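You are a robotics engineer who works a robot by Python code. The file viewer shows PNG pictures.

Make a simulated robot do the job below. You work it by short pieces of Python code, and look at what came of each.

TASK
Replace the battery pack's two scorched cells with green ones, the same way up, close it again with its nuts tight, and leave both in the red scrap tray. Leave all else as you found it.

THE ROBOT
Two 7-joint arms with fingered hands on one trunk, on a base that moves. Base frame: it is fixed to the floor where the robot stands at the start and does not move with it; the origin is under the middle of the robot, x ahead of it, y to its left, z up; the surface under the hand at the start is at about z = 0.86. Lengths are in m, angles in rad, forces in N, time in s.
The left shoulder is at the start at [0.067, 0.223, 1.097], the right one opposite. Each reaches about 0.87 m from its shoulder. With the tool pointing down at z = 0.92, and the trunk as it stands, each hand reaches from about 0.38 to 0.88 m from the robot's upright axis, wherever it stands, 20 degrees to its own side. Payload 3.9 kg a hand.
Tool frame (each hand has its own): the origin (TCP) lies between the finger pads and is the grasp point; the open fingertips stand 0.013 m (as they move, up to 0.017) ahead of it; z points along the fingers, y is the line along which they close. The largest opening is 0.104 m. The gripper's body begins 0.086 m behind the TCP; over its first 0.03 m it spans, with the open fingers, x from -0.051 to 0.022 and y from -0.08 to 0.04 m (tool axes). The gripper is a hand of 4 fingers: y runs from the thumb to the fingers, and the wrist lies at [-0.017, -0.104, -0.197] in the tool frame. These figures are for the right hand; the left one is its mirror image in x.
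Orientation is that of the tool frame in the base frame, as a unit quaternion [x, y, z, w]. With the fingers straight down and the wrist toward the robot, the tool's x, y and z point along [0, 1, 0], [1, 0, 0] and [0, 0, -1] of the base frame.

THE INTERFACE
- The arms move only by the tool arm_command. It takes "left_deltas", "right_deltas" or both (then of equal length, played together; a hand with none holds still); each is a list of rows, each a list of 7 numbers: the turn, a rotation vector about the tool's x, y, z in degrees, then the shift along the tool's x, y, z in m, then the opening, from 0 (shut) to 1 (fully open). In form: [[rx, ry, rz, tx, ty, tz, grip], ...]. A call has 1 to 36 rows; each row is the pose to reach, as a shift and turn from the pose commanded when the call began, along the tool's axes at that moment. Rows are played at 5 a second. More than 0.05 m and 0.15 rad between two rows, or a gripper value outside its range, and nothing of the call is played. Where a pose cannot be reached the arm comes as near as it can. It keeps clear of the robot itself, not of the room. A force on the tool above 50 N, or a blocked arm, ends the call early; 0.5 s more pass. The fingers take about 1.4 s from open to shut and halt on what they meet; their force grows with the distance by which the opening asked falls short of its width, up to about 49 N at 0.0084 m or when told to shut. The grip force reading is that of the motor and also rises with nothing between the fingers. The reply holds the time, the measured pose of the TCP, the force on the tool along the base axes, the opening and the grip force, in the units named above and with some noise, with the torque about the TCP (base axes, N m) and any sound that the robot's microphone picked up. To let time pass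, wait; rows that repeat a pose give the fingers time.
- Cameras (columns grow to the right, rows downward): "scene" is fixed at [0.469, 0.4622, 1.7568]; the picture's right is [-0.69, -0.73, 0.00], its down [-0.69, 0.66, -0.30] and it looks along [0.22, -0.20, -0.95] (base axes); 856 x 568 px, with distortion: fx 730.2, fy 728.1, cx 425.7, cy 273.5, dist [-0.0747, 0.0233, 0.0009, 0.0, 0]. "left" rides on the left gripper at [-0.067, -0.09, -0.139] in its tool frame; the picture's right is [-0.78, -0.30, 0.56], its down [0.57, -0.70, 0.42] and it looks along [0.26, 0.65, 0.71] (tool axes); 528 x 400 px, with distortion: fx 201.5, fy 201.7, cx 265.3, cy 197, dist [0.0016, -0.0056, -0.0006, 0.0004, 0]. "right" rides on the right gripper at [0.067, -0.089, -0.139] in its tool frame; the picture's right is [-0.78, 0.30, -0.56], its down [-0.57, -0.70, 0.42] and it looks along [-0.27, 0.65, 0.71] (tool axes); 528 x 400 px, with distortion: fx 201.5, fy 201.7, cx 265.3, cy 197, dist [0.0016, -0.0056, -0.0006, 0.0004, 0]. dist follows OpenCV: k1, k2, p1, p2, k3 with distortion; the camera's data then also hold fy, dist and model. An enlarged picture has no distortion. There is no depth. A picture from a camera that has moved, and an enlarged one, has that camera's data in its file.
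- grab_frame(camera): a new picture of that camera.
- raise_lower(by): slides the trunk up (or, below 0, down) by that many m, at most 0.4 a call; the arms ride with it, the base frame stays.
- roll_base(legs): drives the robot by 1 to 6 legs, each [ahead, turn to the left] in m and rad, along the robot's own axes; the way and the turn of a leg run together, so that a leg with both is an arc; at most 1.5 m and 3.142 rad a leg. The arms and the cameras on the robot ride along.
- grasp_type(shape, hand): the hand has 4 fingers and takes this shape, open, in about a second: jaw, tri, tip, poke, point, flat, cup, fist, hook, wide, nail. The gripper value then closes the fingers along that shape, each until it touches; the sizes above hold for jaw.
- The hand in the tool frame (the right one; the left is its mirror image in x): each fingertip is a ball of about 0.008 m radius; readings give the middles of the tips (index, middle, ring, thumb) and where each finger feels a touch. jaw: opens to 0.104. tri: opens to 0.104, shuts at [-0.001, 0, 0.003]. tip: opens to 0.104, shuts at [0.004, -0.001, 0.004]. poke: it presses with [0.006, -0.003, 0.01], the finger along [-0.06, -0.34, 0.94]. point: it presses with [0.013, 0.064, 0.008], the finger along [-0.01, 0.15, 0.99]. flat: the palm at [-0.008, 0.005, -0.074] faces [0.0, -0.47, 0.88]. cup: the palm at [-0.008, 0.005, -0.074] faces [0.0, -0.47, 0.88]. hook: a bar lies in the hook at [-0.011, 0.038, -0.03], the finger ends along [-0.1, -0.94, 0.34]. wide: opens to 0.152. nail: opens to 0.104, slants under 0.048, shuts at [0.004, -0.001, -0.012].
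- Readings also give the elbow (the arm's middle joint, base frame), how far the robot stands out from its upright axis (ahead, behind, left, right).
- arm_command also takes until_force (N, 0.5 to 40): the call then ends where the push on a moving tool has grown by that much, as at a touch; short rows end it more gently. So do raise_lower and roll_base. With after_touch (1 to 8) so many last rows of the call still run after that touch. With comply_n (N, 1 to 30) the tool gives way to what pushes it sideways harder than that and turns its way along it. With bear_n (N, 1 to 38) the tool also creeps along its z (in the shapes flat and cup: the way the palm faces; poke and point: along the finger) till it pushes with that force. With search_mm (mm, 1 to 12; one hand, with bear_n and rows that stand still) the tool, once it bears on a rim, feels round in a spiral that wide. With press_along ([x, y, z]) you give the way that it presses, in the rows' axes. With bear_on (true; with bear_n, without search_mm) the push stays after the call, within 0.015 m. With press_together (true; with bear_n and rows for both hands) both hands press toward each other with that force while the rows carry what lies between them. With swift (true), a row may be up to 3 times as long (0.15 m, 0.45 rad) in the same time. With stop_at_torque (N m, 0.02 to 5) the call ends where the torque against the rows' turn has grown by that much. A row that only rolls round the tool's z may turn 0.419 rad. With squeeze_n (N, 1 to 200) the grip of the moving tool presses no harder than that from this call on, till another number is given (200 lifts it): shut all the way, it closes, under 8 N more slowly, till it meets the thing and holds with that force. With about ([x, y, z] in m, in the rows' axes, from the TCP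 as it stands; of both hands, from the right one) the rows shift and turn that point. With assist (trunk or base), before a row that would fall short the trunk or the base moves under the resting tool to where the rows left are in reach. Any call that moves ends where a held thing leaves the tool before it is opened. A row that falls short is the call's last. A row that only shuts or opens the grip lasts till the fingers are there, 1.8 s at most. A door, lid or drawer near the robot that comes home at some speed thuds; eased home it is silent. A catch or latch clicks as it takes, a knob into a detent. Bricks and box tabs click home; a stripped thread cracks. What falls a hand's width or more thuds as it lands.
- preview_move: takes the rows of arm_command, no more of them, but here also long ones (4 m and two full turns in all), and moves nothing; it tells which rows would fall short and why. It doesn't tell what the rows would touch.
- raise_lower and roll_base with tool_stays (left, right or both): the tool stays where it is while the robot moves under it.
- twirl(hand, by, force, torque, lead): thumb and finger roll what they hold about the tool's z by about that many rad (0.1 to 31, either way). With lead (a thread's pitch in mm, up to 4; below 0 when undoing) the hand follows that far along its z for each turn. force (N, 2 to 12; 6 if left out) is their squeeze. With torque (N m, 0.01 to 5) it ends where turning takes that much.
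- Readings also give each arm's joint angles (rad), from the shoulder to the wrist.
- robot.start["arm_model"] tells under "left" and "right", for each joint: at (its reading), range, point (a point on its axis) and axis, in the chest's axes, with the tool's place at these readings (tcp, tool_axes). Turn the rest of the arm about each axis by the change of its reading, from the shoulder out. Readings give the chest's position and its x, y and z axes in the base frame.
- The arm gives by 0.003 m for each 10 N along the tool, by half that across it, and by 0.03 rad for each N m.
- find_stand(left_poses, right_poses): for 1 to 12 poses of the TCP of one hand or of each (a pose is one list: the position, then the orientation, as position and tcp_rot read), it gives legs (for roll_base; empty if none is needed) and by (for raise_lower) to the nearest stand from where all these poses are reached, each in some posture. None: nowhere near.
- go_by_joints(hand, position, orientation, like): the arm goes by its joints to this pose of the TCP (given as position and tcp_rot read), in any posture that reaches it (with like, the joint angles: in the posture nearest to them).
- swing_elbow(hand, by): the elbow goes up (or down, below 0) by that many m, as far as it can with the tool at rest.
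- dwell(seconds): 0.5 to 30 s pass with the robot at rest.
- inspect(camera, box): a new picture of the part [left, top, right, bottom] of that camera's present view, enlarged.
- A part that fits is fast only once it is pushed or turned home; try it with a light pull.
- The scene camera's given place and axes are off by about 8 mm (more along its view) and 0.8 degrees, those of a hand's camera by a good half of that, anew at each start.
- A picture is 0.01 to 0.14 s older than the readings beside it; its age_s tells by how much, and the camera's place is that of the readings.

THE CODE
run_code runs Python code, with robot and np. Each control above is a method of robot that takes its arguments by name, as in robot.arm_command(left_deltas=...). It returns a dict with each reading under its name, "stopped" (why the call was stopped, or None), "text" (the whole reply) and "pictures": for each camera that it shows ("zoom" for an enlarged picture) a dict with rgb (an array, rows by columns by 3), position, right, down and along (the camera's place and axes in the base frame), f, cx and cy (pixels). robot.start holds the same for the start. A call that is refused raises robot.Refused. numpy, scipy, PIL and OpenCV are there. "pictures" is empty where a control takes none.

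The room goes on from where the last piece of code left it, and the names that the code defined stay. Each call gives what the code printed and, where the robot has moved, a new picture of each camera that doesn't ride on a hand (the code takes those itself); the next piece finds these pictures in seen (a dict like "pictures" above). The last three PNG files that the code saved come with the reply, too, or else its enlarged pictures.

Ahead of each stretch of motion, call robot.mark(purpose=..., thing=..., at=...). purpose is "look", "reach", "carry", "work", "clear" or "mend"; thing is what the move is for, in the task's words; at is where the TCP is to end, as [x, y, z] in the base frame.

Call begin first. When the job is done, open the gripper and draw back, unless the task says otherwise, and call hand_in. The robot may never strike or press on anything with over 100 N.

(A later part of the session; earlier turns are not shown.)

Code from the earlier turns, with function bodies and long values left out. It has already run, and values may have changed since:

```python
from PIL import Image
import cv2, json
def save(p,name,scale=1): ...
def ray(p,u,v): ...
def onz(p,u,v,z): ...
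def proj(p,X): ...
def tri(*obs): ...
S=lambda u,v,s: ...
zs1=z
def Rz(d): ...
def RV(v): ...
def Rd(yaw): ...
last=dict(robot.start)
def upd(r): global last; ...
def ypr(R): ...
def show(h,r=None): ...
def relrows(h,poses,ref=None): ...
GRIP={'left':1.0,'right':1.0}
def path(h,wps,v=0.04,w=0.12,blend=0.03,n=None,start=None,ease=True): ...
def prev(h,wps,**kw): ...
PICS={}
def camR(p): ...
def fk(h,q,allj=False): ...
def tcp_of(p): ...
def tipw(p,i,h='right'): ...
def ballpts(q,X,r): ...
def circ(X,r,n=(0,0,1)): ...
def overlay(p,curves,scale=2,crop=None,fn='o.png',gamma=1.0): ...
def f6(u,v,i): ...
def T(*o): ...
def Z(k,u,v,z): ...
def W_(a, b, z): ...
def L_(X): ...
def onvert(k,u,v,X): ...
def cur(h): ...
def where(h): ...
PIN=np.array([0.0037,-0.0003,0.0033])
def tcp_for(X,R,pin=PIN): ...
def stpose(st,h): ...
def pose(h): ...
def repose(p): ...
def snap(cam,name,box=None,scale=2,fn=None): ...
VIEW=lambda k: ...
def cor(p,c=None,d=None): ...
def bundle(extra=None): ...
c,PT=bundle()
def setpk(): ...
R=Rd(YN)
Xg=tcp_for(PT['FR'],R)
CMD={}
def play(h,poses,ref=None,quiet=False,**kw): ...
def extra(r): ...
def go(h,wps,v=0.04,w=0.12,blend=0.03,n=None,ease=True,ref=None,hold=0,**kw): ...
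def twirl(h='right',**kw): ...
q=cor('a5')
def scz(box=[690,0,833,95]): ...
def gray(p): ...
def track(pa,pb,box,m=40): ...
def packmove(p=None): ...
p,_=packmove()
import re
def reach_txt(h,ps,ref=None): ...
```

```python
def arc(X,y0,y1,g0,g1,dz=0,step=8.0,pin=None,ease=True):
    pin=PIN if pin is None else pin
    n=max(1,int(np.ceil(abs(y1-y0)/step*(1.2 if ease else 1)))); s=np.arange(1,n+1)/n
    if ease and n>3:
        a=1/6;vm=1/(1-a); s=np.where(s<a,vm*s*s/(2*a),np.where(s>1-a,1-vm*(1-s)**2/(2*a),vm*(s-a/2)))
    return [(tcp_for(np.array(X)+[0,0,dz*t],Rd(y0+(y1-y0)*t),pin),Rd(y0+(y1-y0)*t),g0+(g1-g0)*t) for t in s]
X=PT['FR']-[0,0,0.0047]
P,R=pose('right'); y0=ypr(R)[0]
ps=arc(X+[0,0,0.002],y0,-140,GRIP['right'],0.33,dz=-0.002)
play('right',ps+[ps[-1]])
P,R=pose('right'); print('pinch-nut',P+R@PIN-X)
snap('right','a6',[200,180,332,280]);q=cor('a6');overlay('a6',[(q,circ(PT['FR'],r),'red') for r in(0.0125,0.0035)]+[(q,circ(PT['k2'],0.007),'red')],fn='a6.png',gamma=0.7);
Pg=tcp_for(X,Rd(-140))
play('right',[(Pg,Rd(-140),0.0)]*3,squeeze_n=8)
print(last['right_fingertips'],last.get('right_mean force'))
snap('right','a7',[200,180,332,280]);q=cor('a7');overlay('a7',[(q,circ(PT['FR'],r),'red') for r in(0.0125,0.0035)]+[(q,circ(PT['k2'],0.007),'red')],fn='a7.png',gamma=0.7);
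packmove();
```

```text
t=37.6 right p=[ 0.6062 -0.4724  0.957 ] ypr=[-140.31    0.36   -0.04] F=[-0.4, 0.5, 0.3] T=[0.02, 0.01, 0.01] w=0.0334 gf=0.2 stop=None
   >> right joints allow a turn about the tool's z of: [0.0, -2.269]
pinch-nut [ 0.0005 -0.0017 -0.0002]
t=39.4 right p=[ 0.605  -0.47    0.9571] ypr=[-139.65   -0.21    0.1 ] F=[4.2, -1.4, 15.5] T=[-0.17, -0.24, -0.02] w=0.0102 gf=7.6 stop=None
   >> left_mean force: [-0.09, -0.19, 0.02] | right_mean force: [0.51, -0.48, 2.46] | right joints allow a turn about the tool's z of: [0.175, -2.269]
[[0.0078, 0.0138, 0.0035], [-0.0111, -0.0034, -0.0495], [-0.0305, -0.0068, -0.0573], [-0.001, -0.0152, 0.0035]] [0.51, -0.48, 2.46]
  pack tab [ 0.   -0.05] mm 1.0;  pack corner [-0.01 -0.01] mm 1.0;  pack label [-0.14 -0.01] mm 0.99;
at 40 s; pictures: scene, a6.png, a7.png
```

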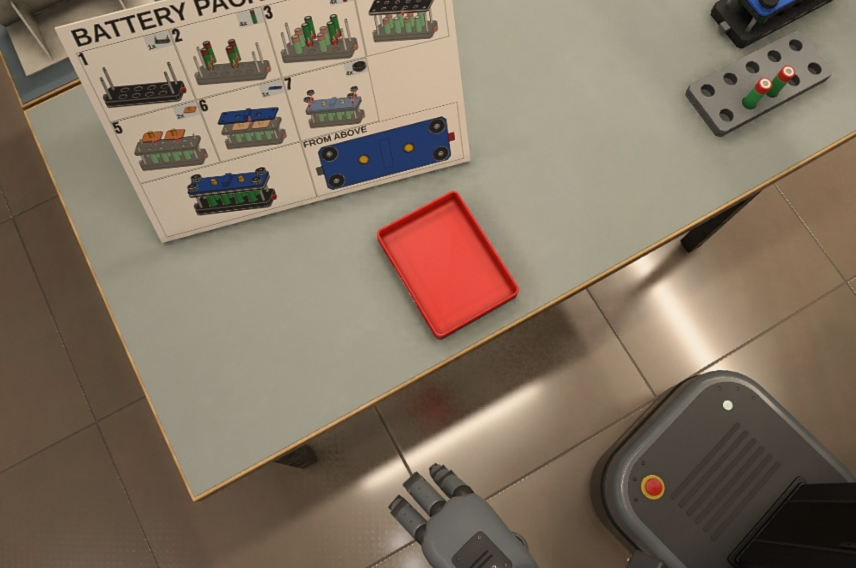

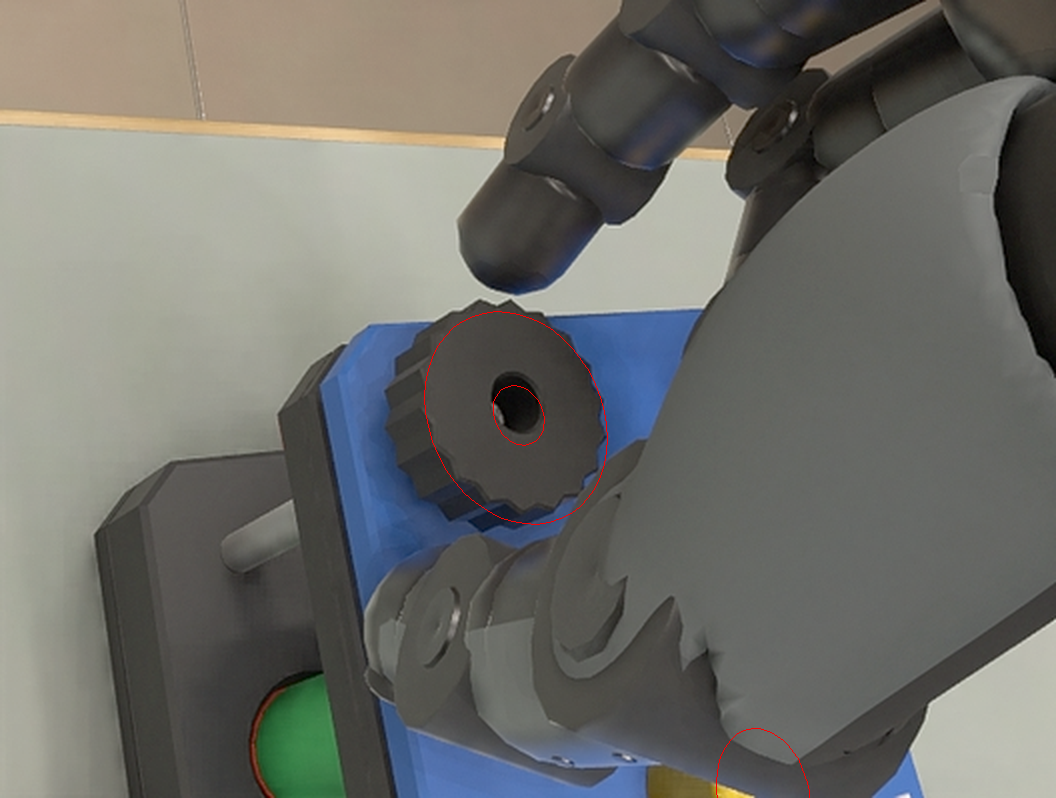

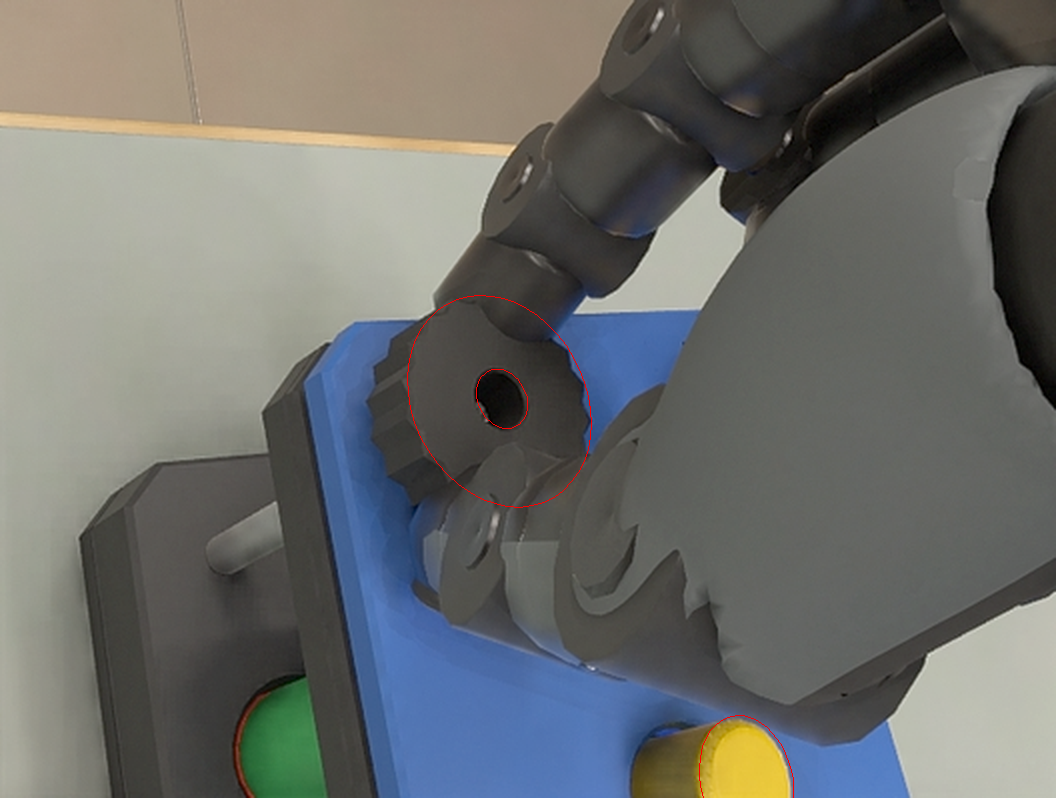

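```python
r=upd(robot.dwell(seconds=0.5)); show('right'); extra(r); print(last['right_fingertips']); print([k for k in r.keys()])
snap('right','a8',[218,200,306,266],scale=0);q=cor('a8');overlay('a8',[(q,circ(PT['FR']-[0,0,dz],0.0125),'red') for dz in(0,0.01)]+[(q,ballpts(q,tipw(q,i),0.0075),'cyan') for i in(0,3)],fn='a8.png',gamma=0.6);
overlay('a8',[],fn='a8b.png',gamma=0.6);
```

```text
t=40.0 right p=[ 0.6047 -0.4703  0.9569] ypr=[-139.65   -0.15   -0.06] F=[0.5, -1.5, 1.4] T=[0.14, 0.09, -0.02] w=0.0111 gf=7.6 stop=None
   >> left_mean force: [-0.19, 0.21, -0.2] | right_mean force: [1.24, -2.1, 4.76] | right_touch: [[0.0073, 0.0112, 0.0034], -, -, [-0.0019, -0.0126, 0.0019]]
[[0.0078, 0.0138, 0.0035], [-0.011, -0.0027, -0.056], [-0.03, -0.0059, -0.0632], [-0.001, -0.0152, 0.0035]]
['stopped', 'text', 'time_s', 'left_position', 'left_tcp_rot', 'left_ft_force', 'left_mean force', 'left_wrist_torque', 'left_gripper_width', 'left_gripper_force', 'left_shape', 'left_fingertips', 'left_joint angles', 'left_elbow', 'right_position', 'right_tcp_rot', 'right_ft_force', 'right_mean force', 'right_wrist_torque', 'right_gripper_width', 'right_gripper_force', 'right_shape', 'right_fingertips', 'right_touch', 'right_joint angles', 'right_elbow', 'trunk travel left (down, up)', 'robot x, y, heading', 'stands out', 'chest position', 'chest axes', 'pictures']
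at 40 s; pictures: scene, a8.png, a8b.png
```

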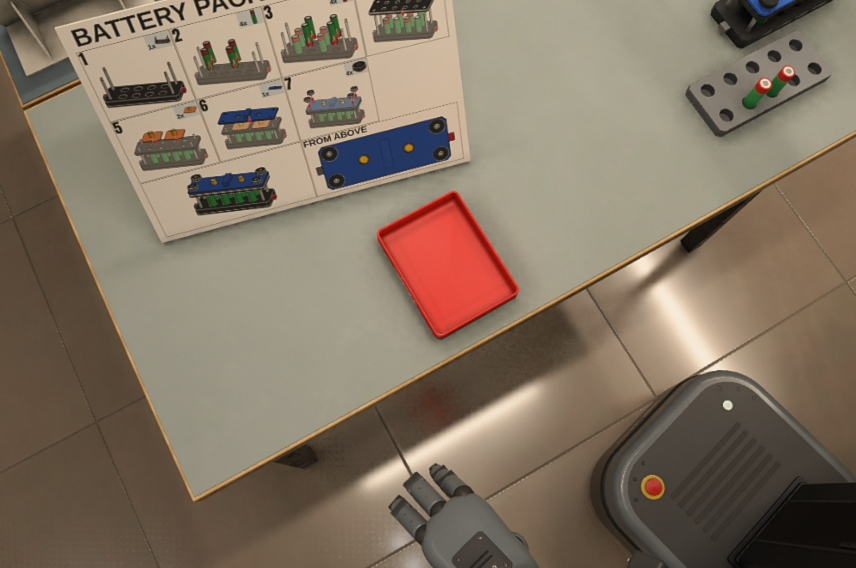

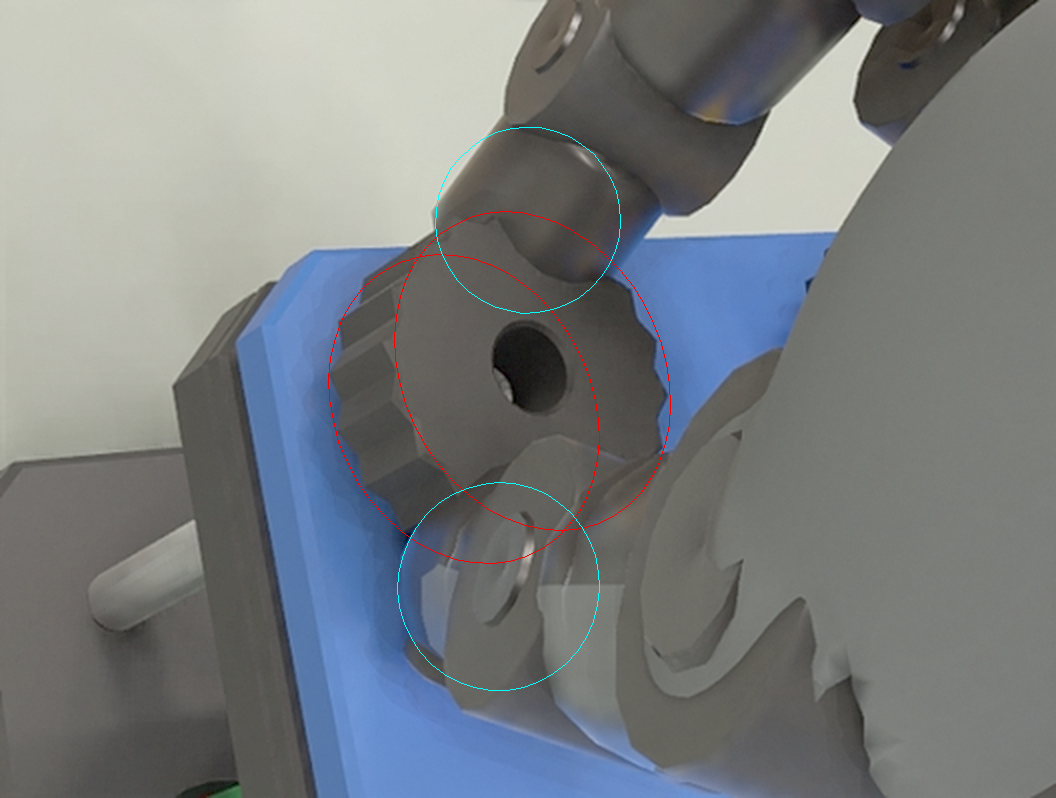

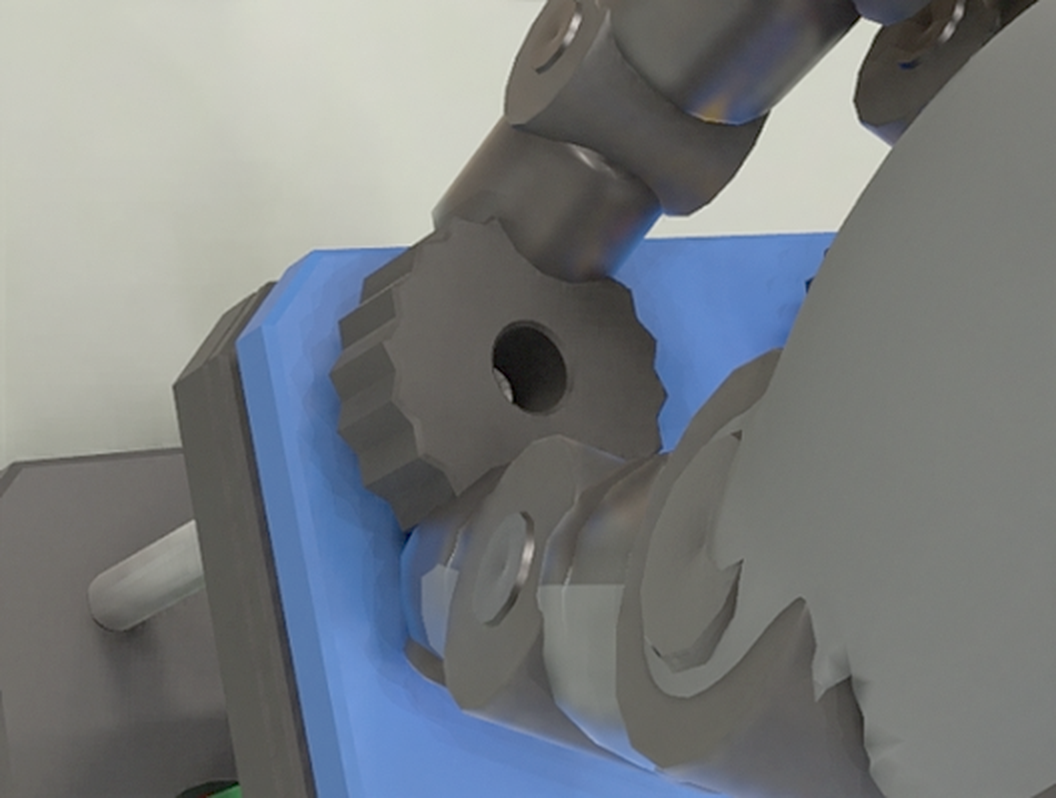

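```python
def tips(h='right'):
    t=np.array(last[h+'_fingertips']);print('   tips',t[0],t[3],'dist',round(float(np.linalg.norm(t[0]-t[3])),4),'mid',(t[0]+t[3])/2,'touch',last.get(h+'_touch'))
play('right',[(Pg,Rd(-140),0.20)]*3,ref=CMD['right']); tips()
snap('right','a9',[218,200,306,266],scale=0);overlay('a9',[],fn='a8b.png',gamma=0.6);
```

```text
t=41.7 right p=[ 0.6032 -0.4705  0.9561] ypr=[-139.65   -0.15   -0.06] F=[0.2, -0.7, 5.3] T=[0.0, -0.11, -0.04] w=0.0197 gf=0.1 stop=None
   >> left_mean force: [0.08, 0.1, 0.07] | right_mean force: [0.65, -1.21, 4.2] | right joints allow a turn about the tool's z of: [0.175, -2.269]
   tips [0.0079 0.0178 0.0042] [-0.0002 -0.019   0.0025] dist 0.0377 mid [ 0.0039 -0.0006  0.0033] touch None
at 42 s; pictures: scene, a8b.png
```

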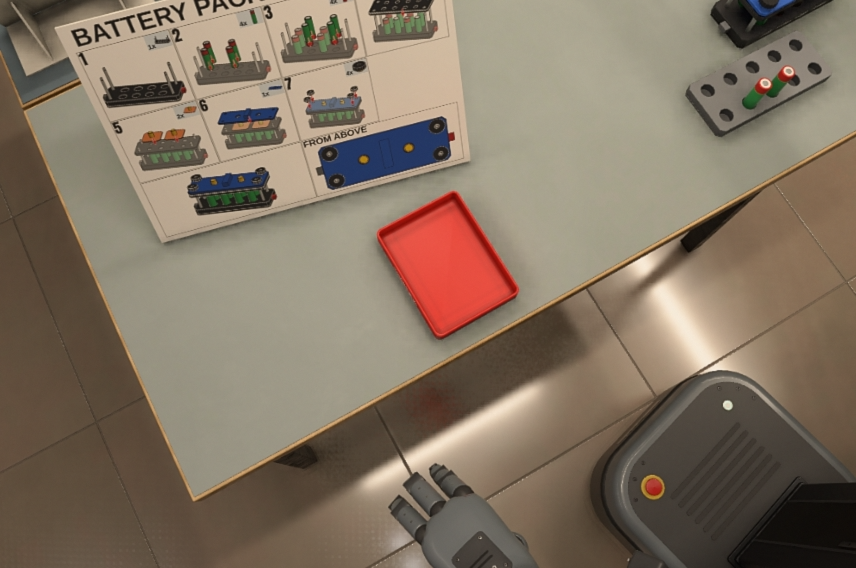

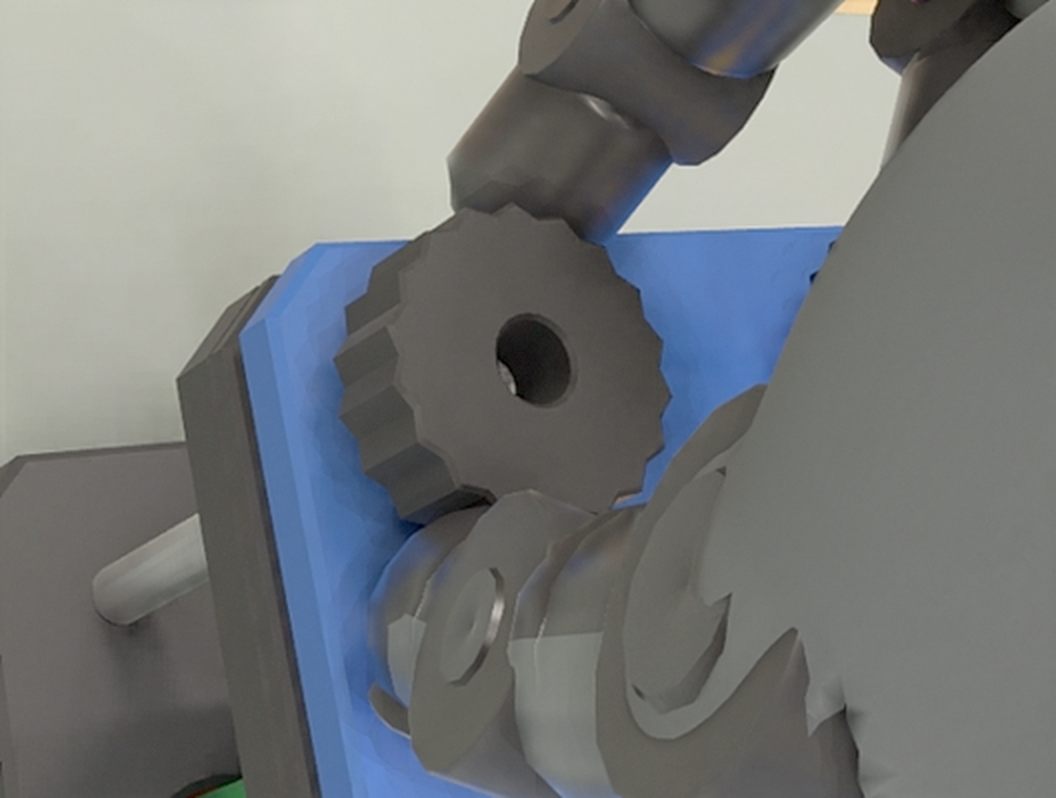

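```python
X=PT['FR']-[0,0,0.003]
Pg=tcp_for(X,Rd(-140)); 
P,R=pose('right'); print(P,Pg,CMD['right'][0])
ref=(np.array([P[0],P[1],CMD['right'][0][2]-0.0015]),R)
play('right',[(Pg,Rd(-140),0.20),(Pg,Rd(-140),0.0),(Pg,Rd(-140),0.0)],ref=ref,squeeze_n=6); tips()
snap('right','b0',[218,200,306,266],scale=0);overlay('b0',[],fn='b0.png',gamma=0.6);
ps=arc(X,-140,-20,0,0,dz=0.0004)
play('right',ps+[ps[-1]]*2,ref=CMD['right'],stop_at_torque=0.35); tips()
snap('right','b1',[218,200,306,266],scale=0);overlay('b1',[],fn='b1.png',gamma=0.6);
P,R=pose('right'); print('pinch-nut',P+R@PIN-X); packmove();
```

```text
[ 0.6032 -0.4705  0.9561] [ 0.6057 -0.4707  0.9589] [ 0.6057 -0.4707  0.9572]
t=42.8 right p=[ 0.6073 -0.4717  0.9588] ypr=[-140.31   -0.15   -0.06] F=[-1.8, -0.6, 1.5] T=[0.0, 0.0, -0.02] w=0.0181 gf=6.1 stop=None
   >> left_mean force: [-0.21, -0.11, 0.22] | right_mean force: [-1.97, -0.82, -0.15] | right_touch: [[0.0074, 0.0127, 0.0039], -, -, [0.0009, -0.0103, 0.0032]] | right joints allow a turn about the tool's z of: [0.0, -2.269]
   tips [0.0081 0.0178 0.0037] [-0.0006 -0.0169  0.0032] dist 0.0358 mid [0.0037 0.0005 0.0034] touch [[0.0074, 0.0127, 0.0039], None, None, [0.0009, -0.0103, 0.0032]]
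t=46.9 right p=[ 0.6081 -0.477   0.9589] ypr=[-20.11  -0.03  -0.16] F=[-0.4, -0.2, -1.2] T=[0.0, -0.01, -0.03] w=0.0176 gf=2.8 stop=None
   >> left_mean force: [-0.07, 0.02, 0.16] | right_mean force: [-1.37, 0.35, -0.53] | right_touch: [[0.0072, 0.0098, 0.0053], -, -, [0.0015, -0.0125, 0.0037]] | right joints allow a turn about the tool's z of: [2.094, -0.175]
   tips [0.0078 0.0157 0.0046] [ 0.0003 -0.0204  0.0027] dist 0.0369 mid [ 0.004  -0.0024  0.0037] touch [[0.0072, 0.0098, 0.0053], None, None, [0.0015, -0.0125, 0.0037]]
pinch-nut [ 0.0008 -0.0001  0.    ]
  pack tab [-0.01 -0.01] mm 1.0;  pack corner [-0.08 -0.08] mm 0.99;  pack label [0.09 0.  ] mm 0.99;
at 47 s; pictures: scene, b0.png, b1.png
```

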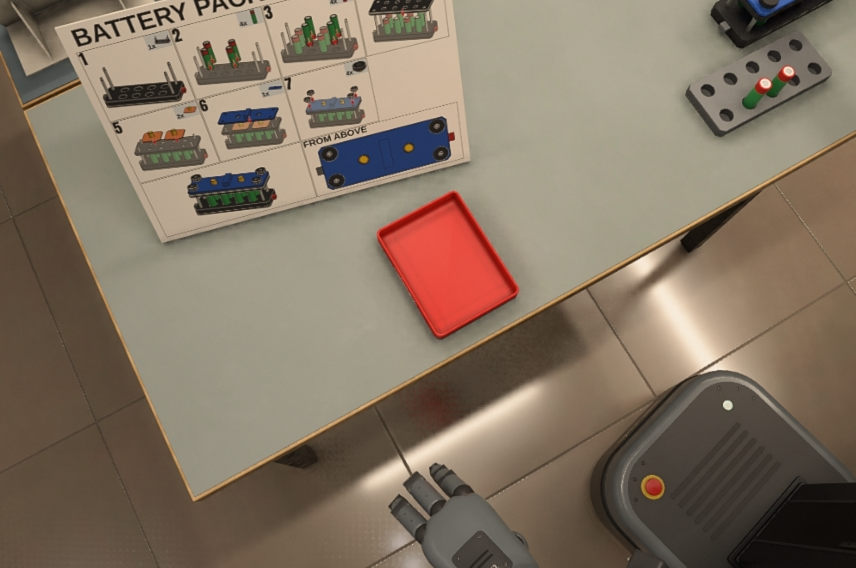

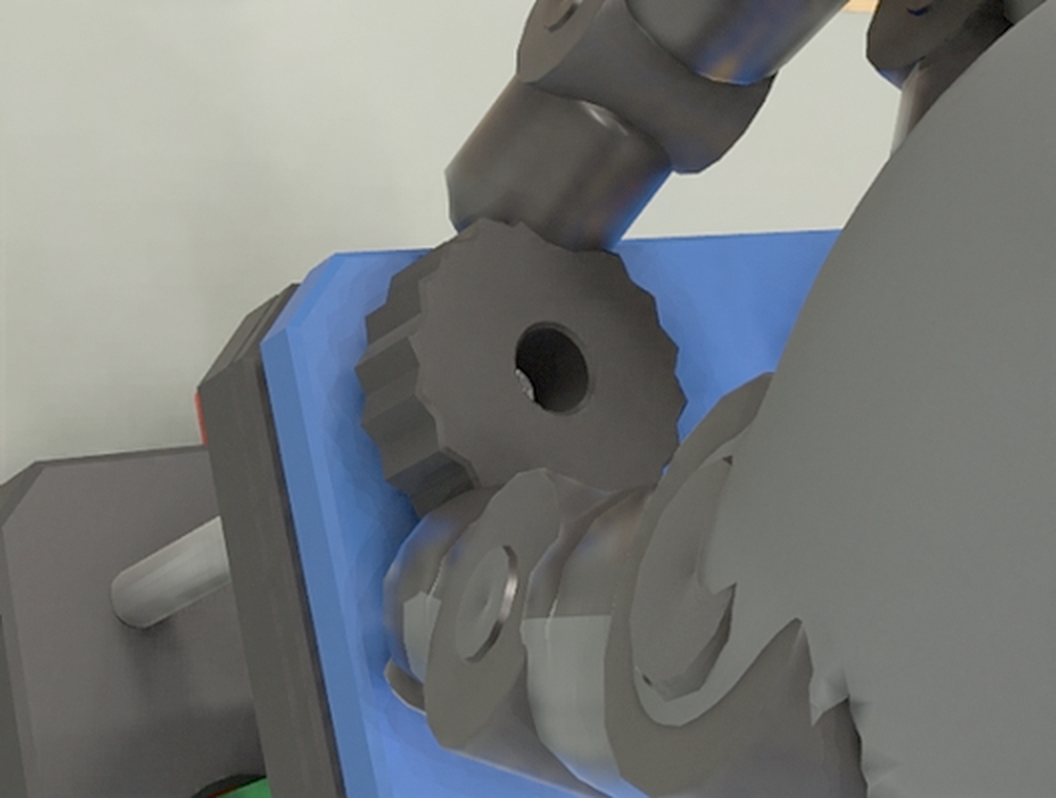

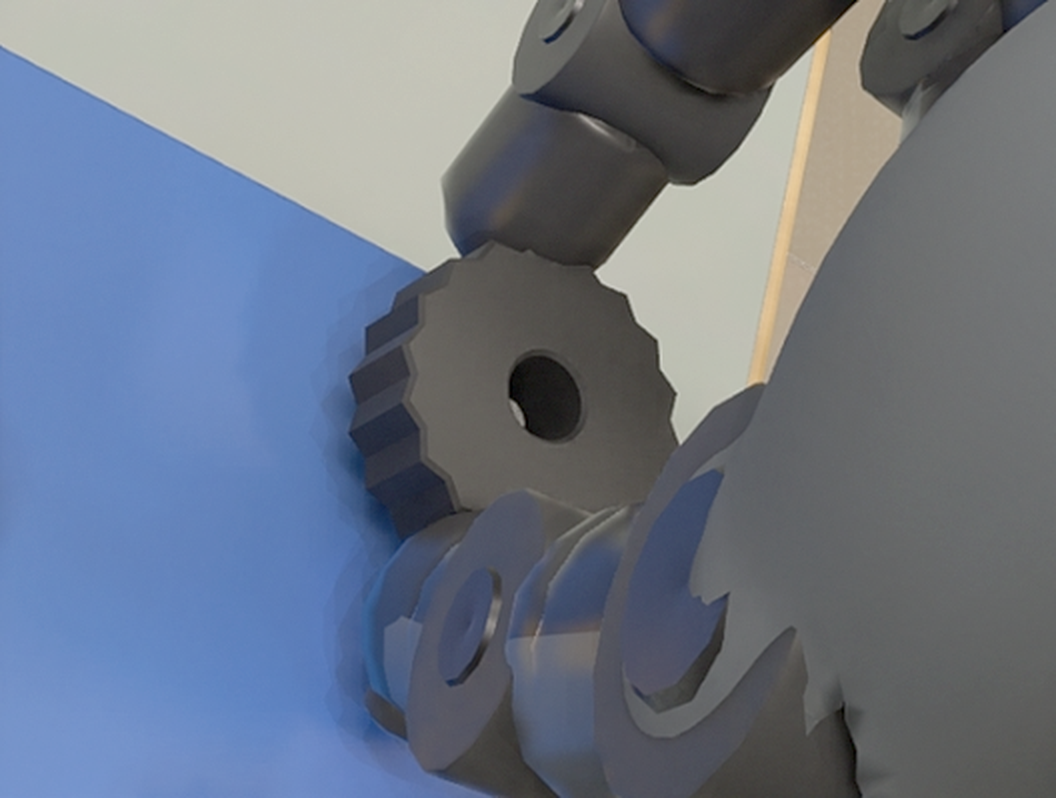

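```python
def prof(n,a=0.2):
    s=np.arange(1,n+1)/n; vm=1/(1-a)
    return np.where(s<a,vm*s*s/(2*a),np.where(s>1-a,1-vm*(1-s)**2/(2*a),vm*(s-a/2)))
def cycle(ang=120,rise=0.0005,sq=6,nb=8,nf=10,gopen=0.33,tail=2,pull=0,**kw):
    """ang>0: undo (wind back first, about the pinch); ang<0: do up"""
    rows=[[0,0,0,0,0,0,gopen]]
    rows+=[[0,0,float(ang*t),0,0,0,gopen] for t in prof(nb)]
    rows+=[[0,0,float(ang),0,0,-rise,gopen*0.8],[0,0,float(ang),0,0,-rise,0.0]]
    rows+=[[0,0,float(ang*(1-t)),0,0,-rise,0.0] for t in prof(nf)]
    rows+=[[0,0,0,0,0,-rise-pull,0.0]]*tail
    r=upd(robot.arm_command(right_deltas=rows,about=[float(PIN[0]),float(PIN[1]),0.0],squeeze_n=sq,**kw)); GRIP['right']=0.0
    CMD['right']=(CMD['right'][0]+[0,0,rise+pull],CMD['right'][1]); show('right'); print('   mean',r.get('right_mean force')); tips(); return r
cycle()
snap('right','b2',[218,200,306,266],scale=0);overlay('b2',[],fn='b2.png',gamma=0.6);
packmove();
def phase(k,c,pts,z):
    C=Z(k,*c,z); a=[np.degrees(np.arctan2(*(Z(k,u,v,z)-C)[1::-1])) for u,v in pts]; return np.round(a,1),np.round(np.mod(a,18),1)
print(phase('b0',(553,368),[(414,342),(419,394),(440,445),(678,350),(686,402),(655,296)],.9586))
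print(phase('b1',(546,396),[(410,345),(410,402),(425,459),(676,395),(657,340),(627,293)],.9586))
print('tipFL',T(('a3l',137,497),('a2l',91,193),('a1p',400,148)),T(('a2l',103,613),('a1p',343,421)))
```

```text
t=53.6 right p=[ 0.608  -0.476   0.9602] ypr=[-19.7   -0.22  -0.29] F=[-1.9, 2.2, 0.5] T=[0.01, 0.0, -0.01] w=0.0229 gf=6.0 stop=None
   mean [-1.48, 2.18, -0.04]
   tips [0.0081 0.016  0.0044] [ 0.0003 -0.0204  0.0027] dist 0.0373 mid [ 0.0042 -0.0022  0.0036] touch [[0.006, 0.0104, 0.0042], None, None, [0.0014, -0.0143, 0.0031]]
  pack tab [-0.01 -0.02] mm 1.0;  pack corner [-0.08 -0.08] mm 0.99;  pack label [0.1 0. ] mm 0.98;
(array([ -26.6,   -8.3,    9.9,  169.5,  149.9, -169.3]), array([ 9.4,  9.7,  9.9,  7.5,  5.9, 10.7]))
(array([ 83.9, 104.7, 124.6, -77.1, -56. , -35.9]), array([11.9, 14.7, 16.6, 12.9, 16. ,  0.1]))
tipFL (array([ 0.6442, -0.3181,  0.9538]), [0.0003, 0.0004, 0.0002]) (array([ 0.5974, -0.307 ,  0.9535]), [0.0002, 0.0002])
at 54 s; pictures: scene, b2.png
```

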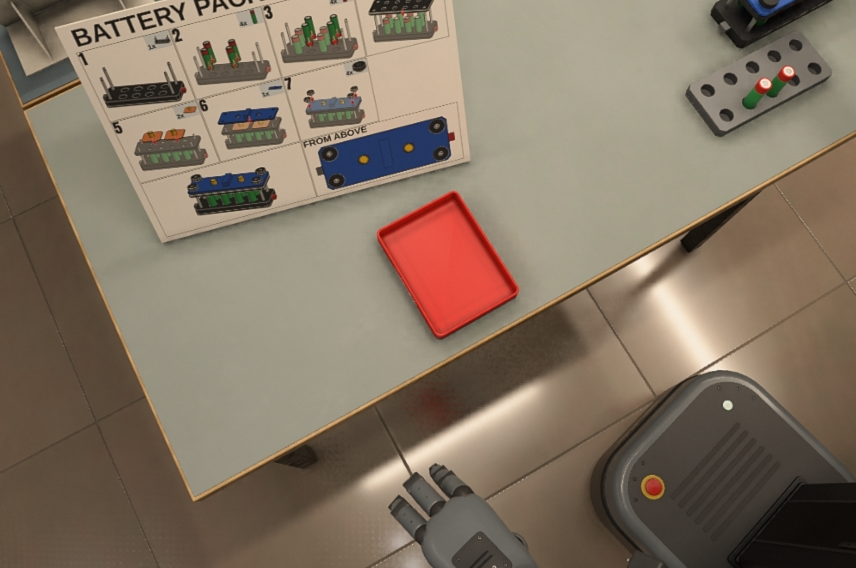

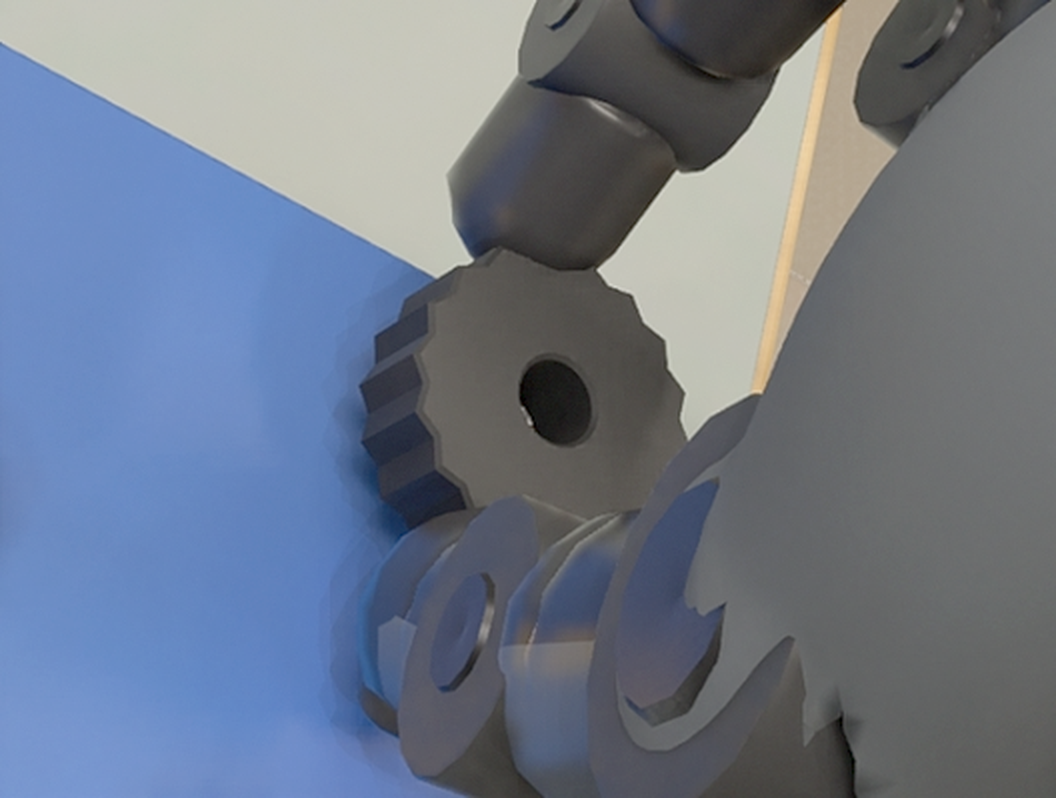

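```python
snap('right','b3',[150,205,310,326],scale=0);q=cor('b3')
overlay('b3',[(q,circ(PT['FR'],0.0037),'red'),(q,circ(PT['k2'],0.007),'red'),(q,circ(PT['k1'],0.007),'red'),(q,circ(PT['NR'],0.0037),'red'),(q,np.array([W_(a,b,0.9445) for a,b in((-.088,.038),(.088,.038))]),'red')],fn='b3.png',gamma=0.7);
```

```text
at 54 s; pictures: b3.png
```

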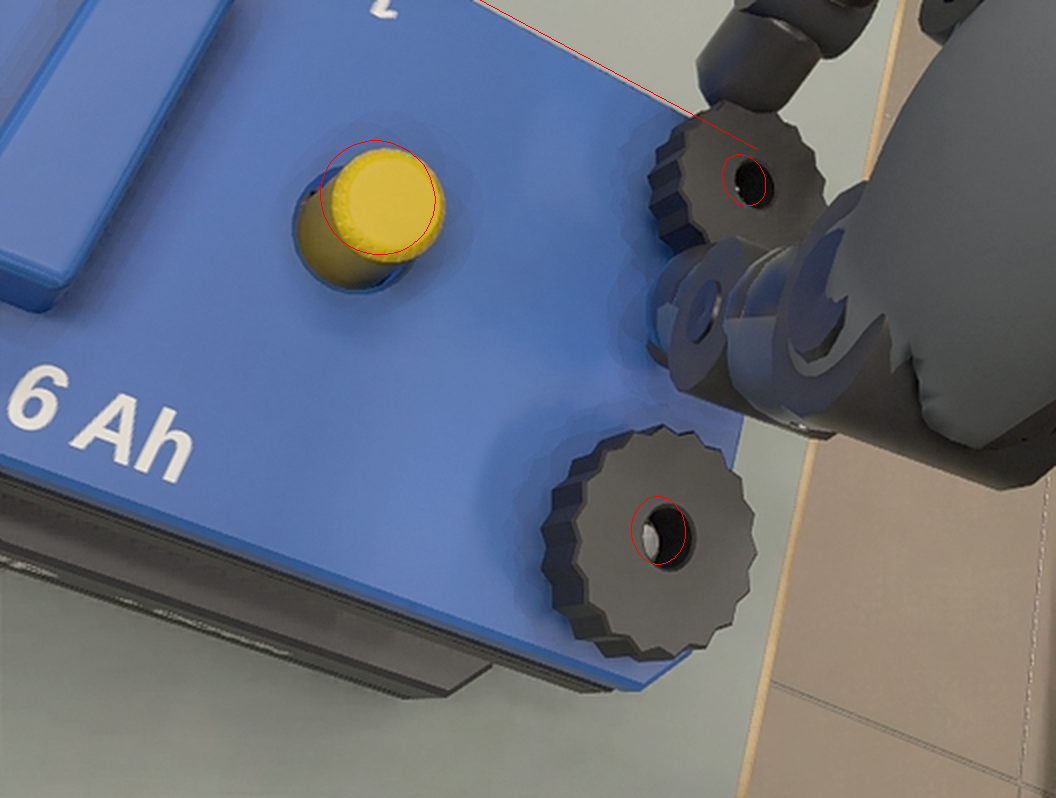

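```python
def rise_of(k0,k1,Xn,refs,hw=(16,18)):
    """change in the nut's height between two pictures, against fixed features"""
    p0,p1=cor(k0),cor(k1); sh=[]
    for (u,v,z,h) in refs:
        d,mx=track(p0,p1,(u-h,v-h,u+h,v+h),m=30); sh.append(onz(p1,u+d[0],v+d[1],z)-onz(p0,u,v,z))
    sh=np.mean(sh,0)
    u,v,z=Xn; d,mx=track(p0,p1,(u-hw[0],v-hw[1],u+hw[0],v+hw[1]),m=40)
    X0=onz(p0,u,v,z)+sh; o,dd=ray(p1,u+d[0],v+d[1]); A=np.stack([dd,[0,0,-1]],1); s=np.linalg.lstsq(A,X0-o,rcond=None)[0]
    return round(s[1]*1000,2),round(np.linalg.norm(A@s-(X0-o))*1000,2),round(mx,2)
BOXF=[150,205,310,326]
for i in range(2):
    cycle(rise=0.0004,tail=1,nb=7,nf=9)
    snap('right',f'c{i}',BOXF,scale=0)
    print('rise',rise_of('b3',f'c{i}',(376,91,0.9595),[(194,102,.9559,34),(334,269,.9586,25)]))
overlay('c1',[],fn='b3.png',gamma=0.7);
```

```text
t=59.9 right p=[ 0.6084 -0.4784  0.96  ] ypr=[-19.95  -0.12  -0.23] F=[-1.8, 0.1, 1.9] T=[-0.02, 0.04, 0.0] w=0.0222 gf=6.2 stop=None
   mean None
   tips [0.008  0.0171 0.0037] [ 0.0003 -0.0189  0.0031] dist 0.0368 mid [ 0.0042 -0.0009  0.0034] touch [[0.0081, 0.011, 0.0041], None, None, [0.001, -0.0135, 0.0026]]
rise (np.float64(0.06), np.float64(0.08), 0.97)
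t=66.0 right p=[ 0.609  -0.4764  0.9587] ypr=[-20.04   0.04  -0.25] F=[-2.6, 0.1, 0.3] T=[0.03, 0.01, -0.02] w=0.0217 gf=4.9 stop=None
   mean None
   tips [0.0087 0.0156 0.0033] [ 0.0003 -0.0189  0.0031] dist 0.0355 mid [ 0.0045 -0.0017  0.0032] touch [[0.0072, 0.0103, 0.0046], None, None, [0.0012, -0.0126, 0.0028]]
rise (np.float64(-0.12), np.float64(0.15), 0.96)
at 66 s; pictures: scene, b3.png
```

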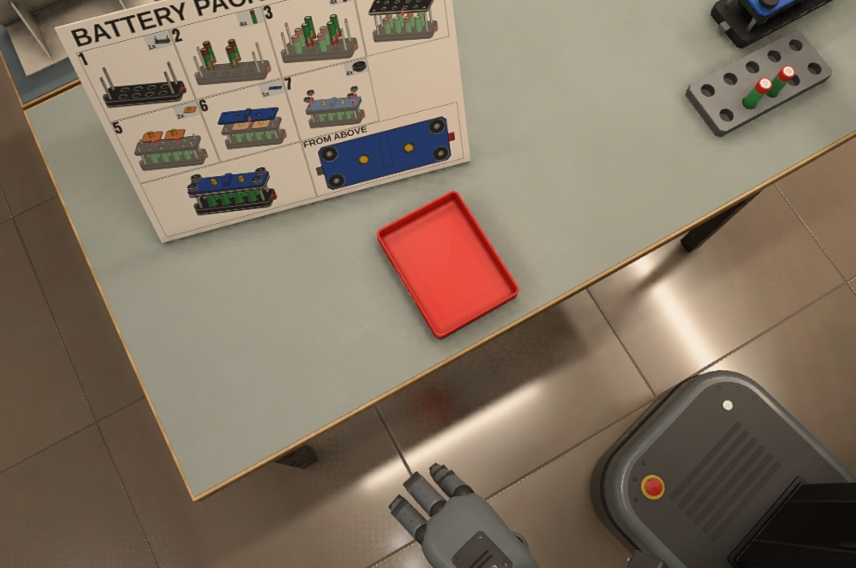

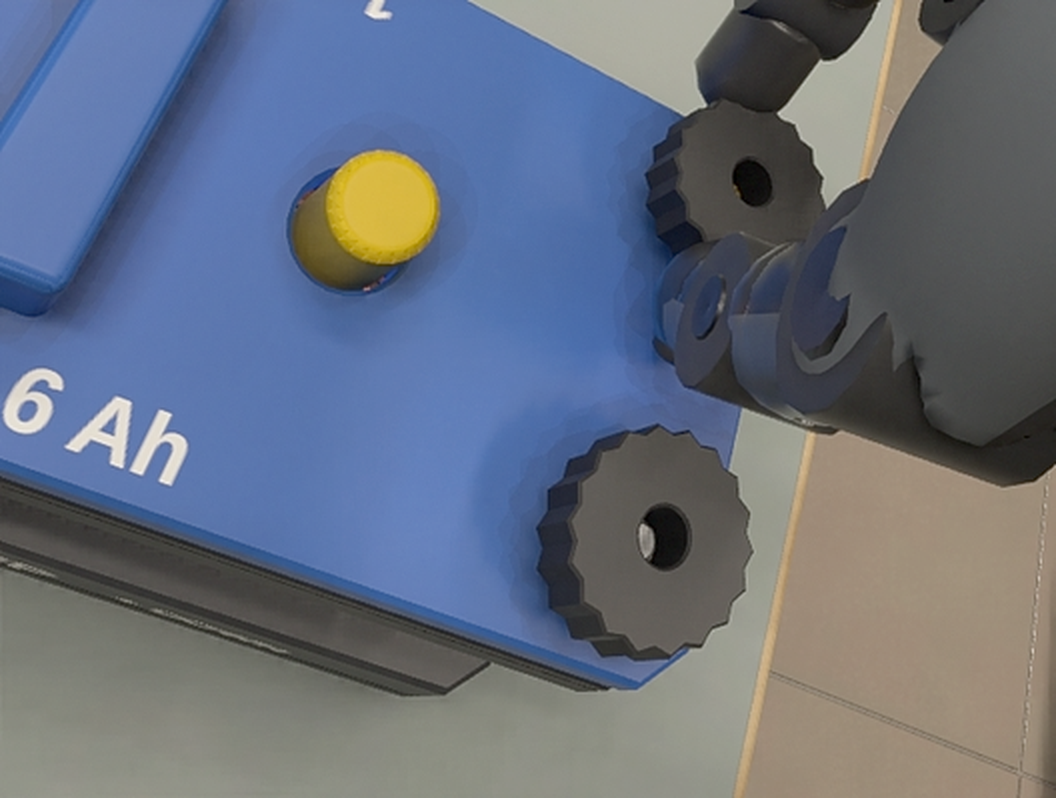

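```python
for k in ('c0','c1'):
    print(k,[track(PICS['b3'],PICS[k],(u-h,v-h,u+h,v+h)) for u,v,h in ((194,102,34),(334,269,25),(376,91,17),(50,210,40))])
ims=[overlay(k,[],scale=6,crop=(300,30,430,150),fn=None,gamma=0.6) for k in('b3','c0','c1')]
Wd=Image.new('RGB',(780*3,720))
for i,im in enumerate(ims): Wd.paste(im,(780*i,0))
Wd=Wd.resize((1560,480));Wd.save('o.png')
snap('right','c1z',[218,200,306,266],scale=0);overlay('c1z',[],fn='b2.png',gamma=0.6);
```

```text
c0 [(array([-7.0902, -1.9821], dtype=float32), 0.9969167709350586), (array([-5.9786, -2.573 ], dtype=float32), 0.9793697595596313), (array([-5.1367, -2.8321], dtype=float32), 0.9734834432601929), (array([-7.7795, -1.0339], dtype=float32), 0.9908270239830017)]
c1 [(array([-2.687 ,  0.9071], dtype=float32), 0.9956105947494507), (array([-2.0719, -0.2087], dtype=float32), 0.9819449782371521), (array([-1.1548, -0.8941], dtype=float32), 0.9616611003875732), (array([-2.3367,  1.5078], dtype=float32), 0.9745882749557495)]
at 66 s; pictures: o.png, b2.png
```

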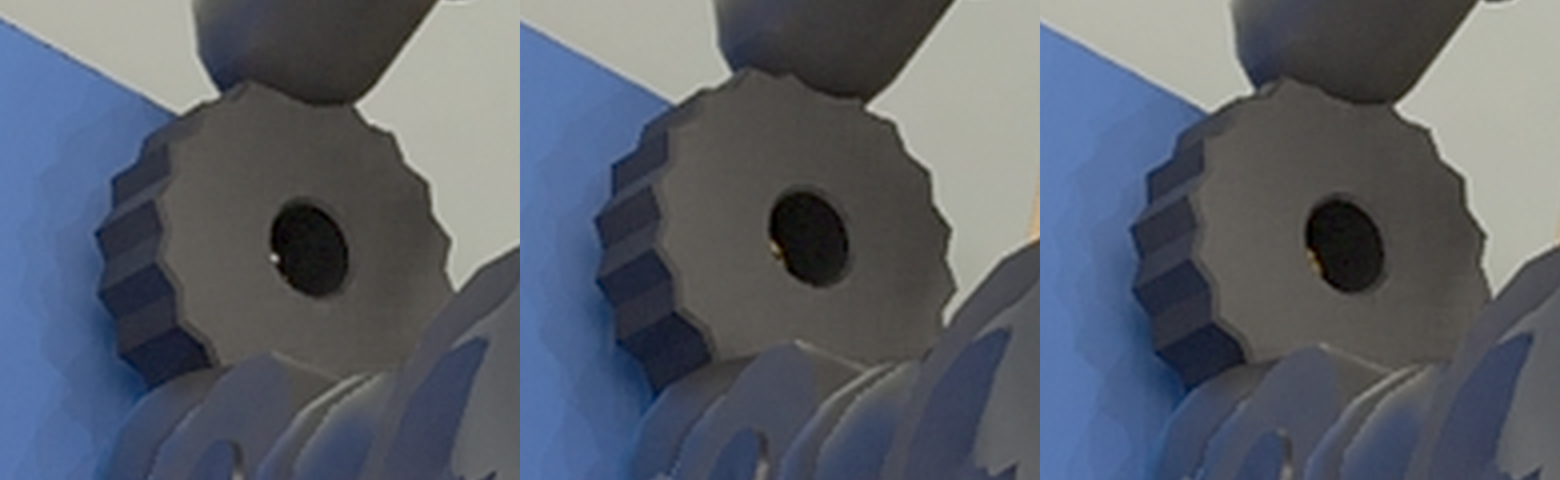

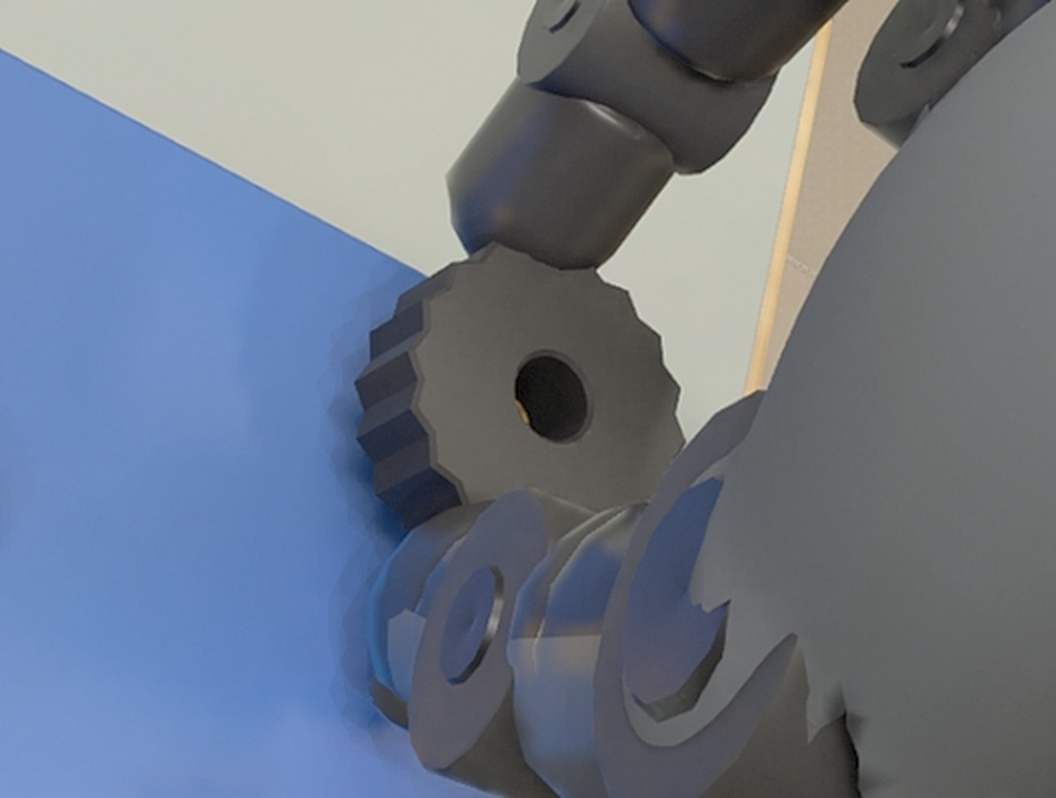

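```python
def nudge(h,d,g=None,n=2,hold=2,**kw):
    P,R=CMD[h]; g=GRIP[h] if g is None else g
    ps=[(P+np.array(d)*(i+1)/n,R,g) for i in range(n)]; return play(h,ps+[ps[-1]]*hold,ref=(P,R),**kw)
nudge('right',[0,0,0.003],hold=3); tips()
snap('right','c2',BOXF,scale=0)
print('rise',rise_of('b3','c2',(376,91,0.9595),[(194,102,.9559,34),(334,269,.9586,25)]))
print([track(PICS['c1'],PICS['c2'],(u-h,v-h,u+h,v+h)) for u,v,h in ((191,103,34),(332,269,25),(375,90,17),(50,210,40))])
overlay('c2',[],fn='b3.png',gamma=0.7);
```

```text
t=67.0 right p=[ 0.6101 -0.4761  0.9615] ypr=[-20.11   0.13  -0.19] F=[-2.9, 0.8, -2.8] T=[0.01, -0.03, -0.03] w=0.0204 gf=6.2 stop=None
   >> left_mean force: [-0.03, -0.1, -0.13] | right_mean force: [-1.91, 1.54, -2.16] | right_touch: [[0.007, 0.0108, 0.0038], -, -, [0.0017, -0.013, 0.0031]] | right joints allow a turn about the tool's z of: [2.094, -0.175]
   tips [0.0087 0.0156 0.0033] [ 0.0003 -0.0189  0.0031] dist 0.0355 mid [ 0.0045 -0.0017  0.0032] touch [[0.007, 0.0108, 0.0038], None, None, [0.0017, -0.013, 0.0031]]
rise (np.float64(0.48), np.float64(0.18), 0.94)
[(array([-2.378 ,  2.2422], dtype=float32), 0.9934085607528687), (array([-1.9732,  0.3073], dtype=float32), 0.9827378392219543), (array([-2.8519,  0.3987], dtype=float32), 0.9730444550514221), (array([-1.343 ,  3.0338], dtype=float32), 0.9828258156776428)]
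at 67 s; pictures: scene, b3.png
```

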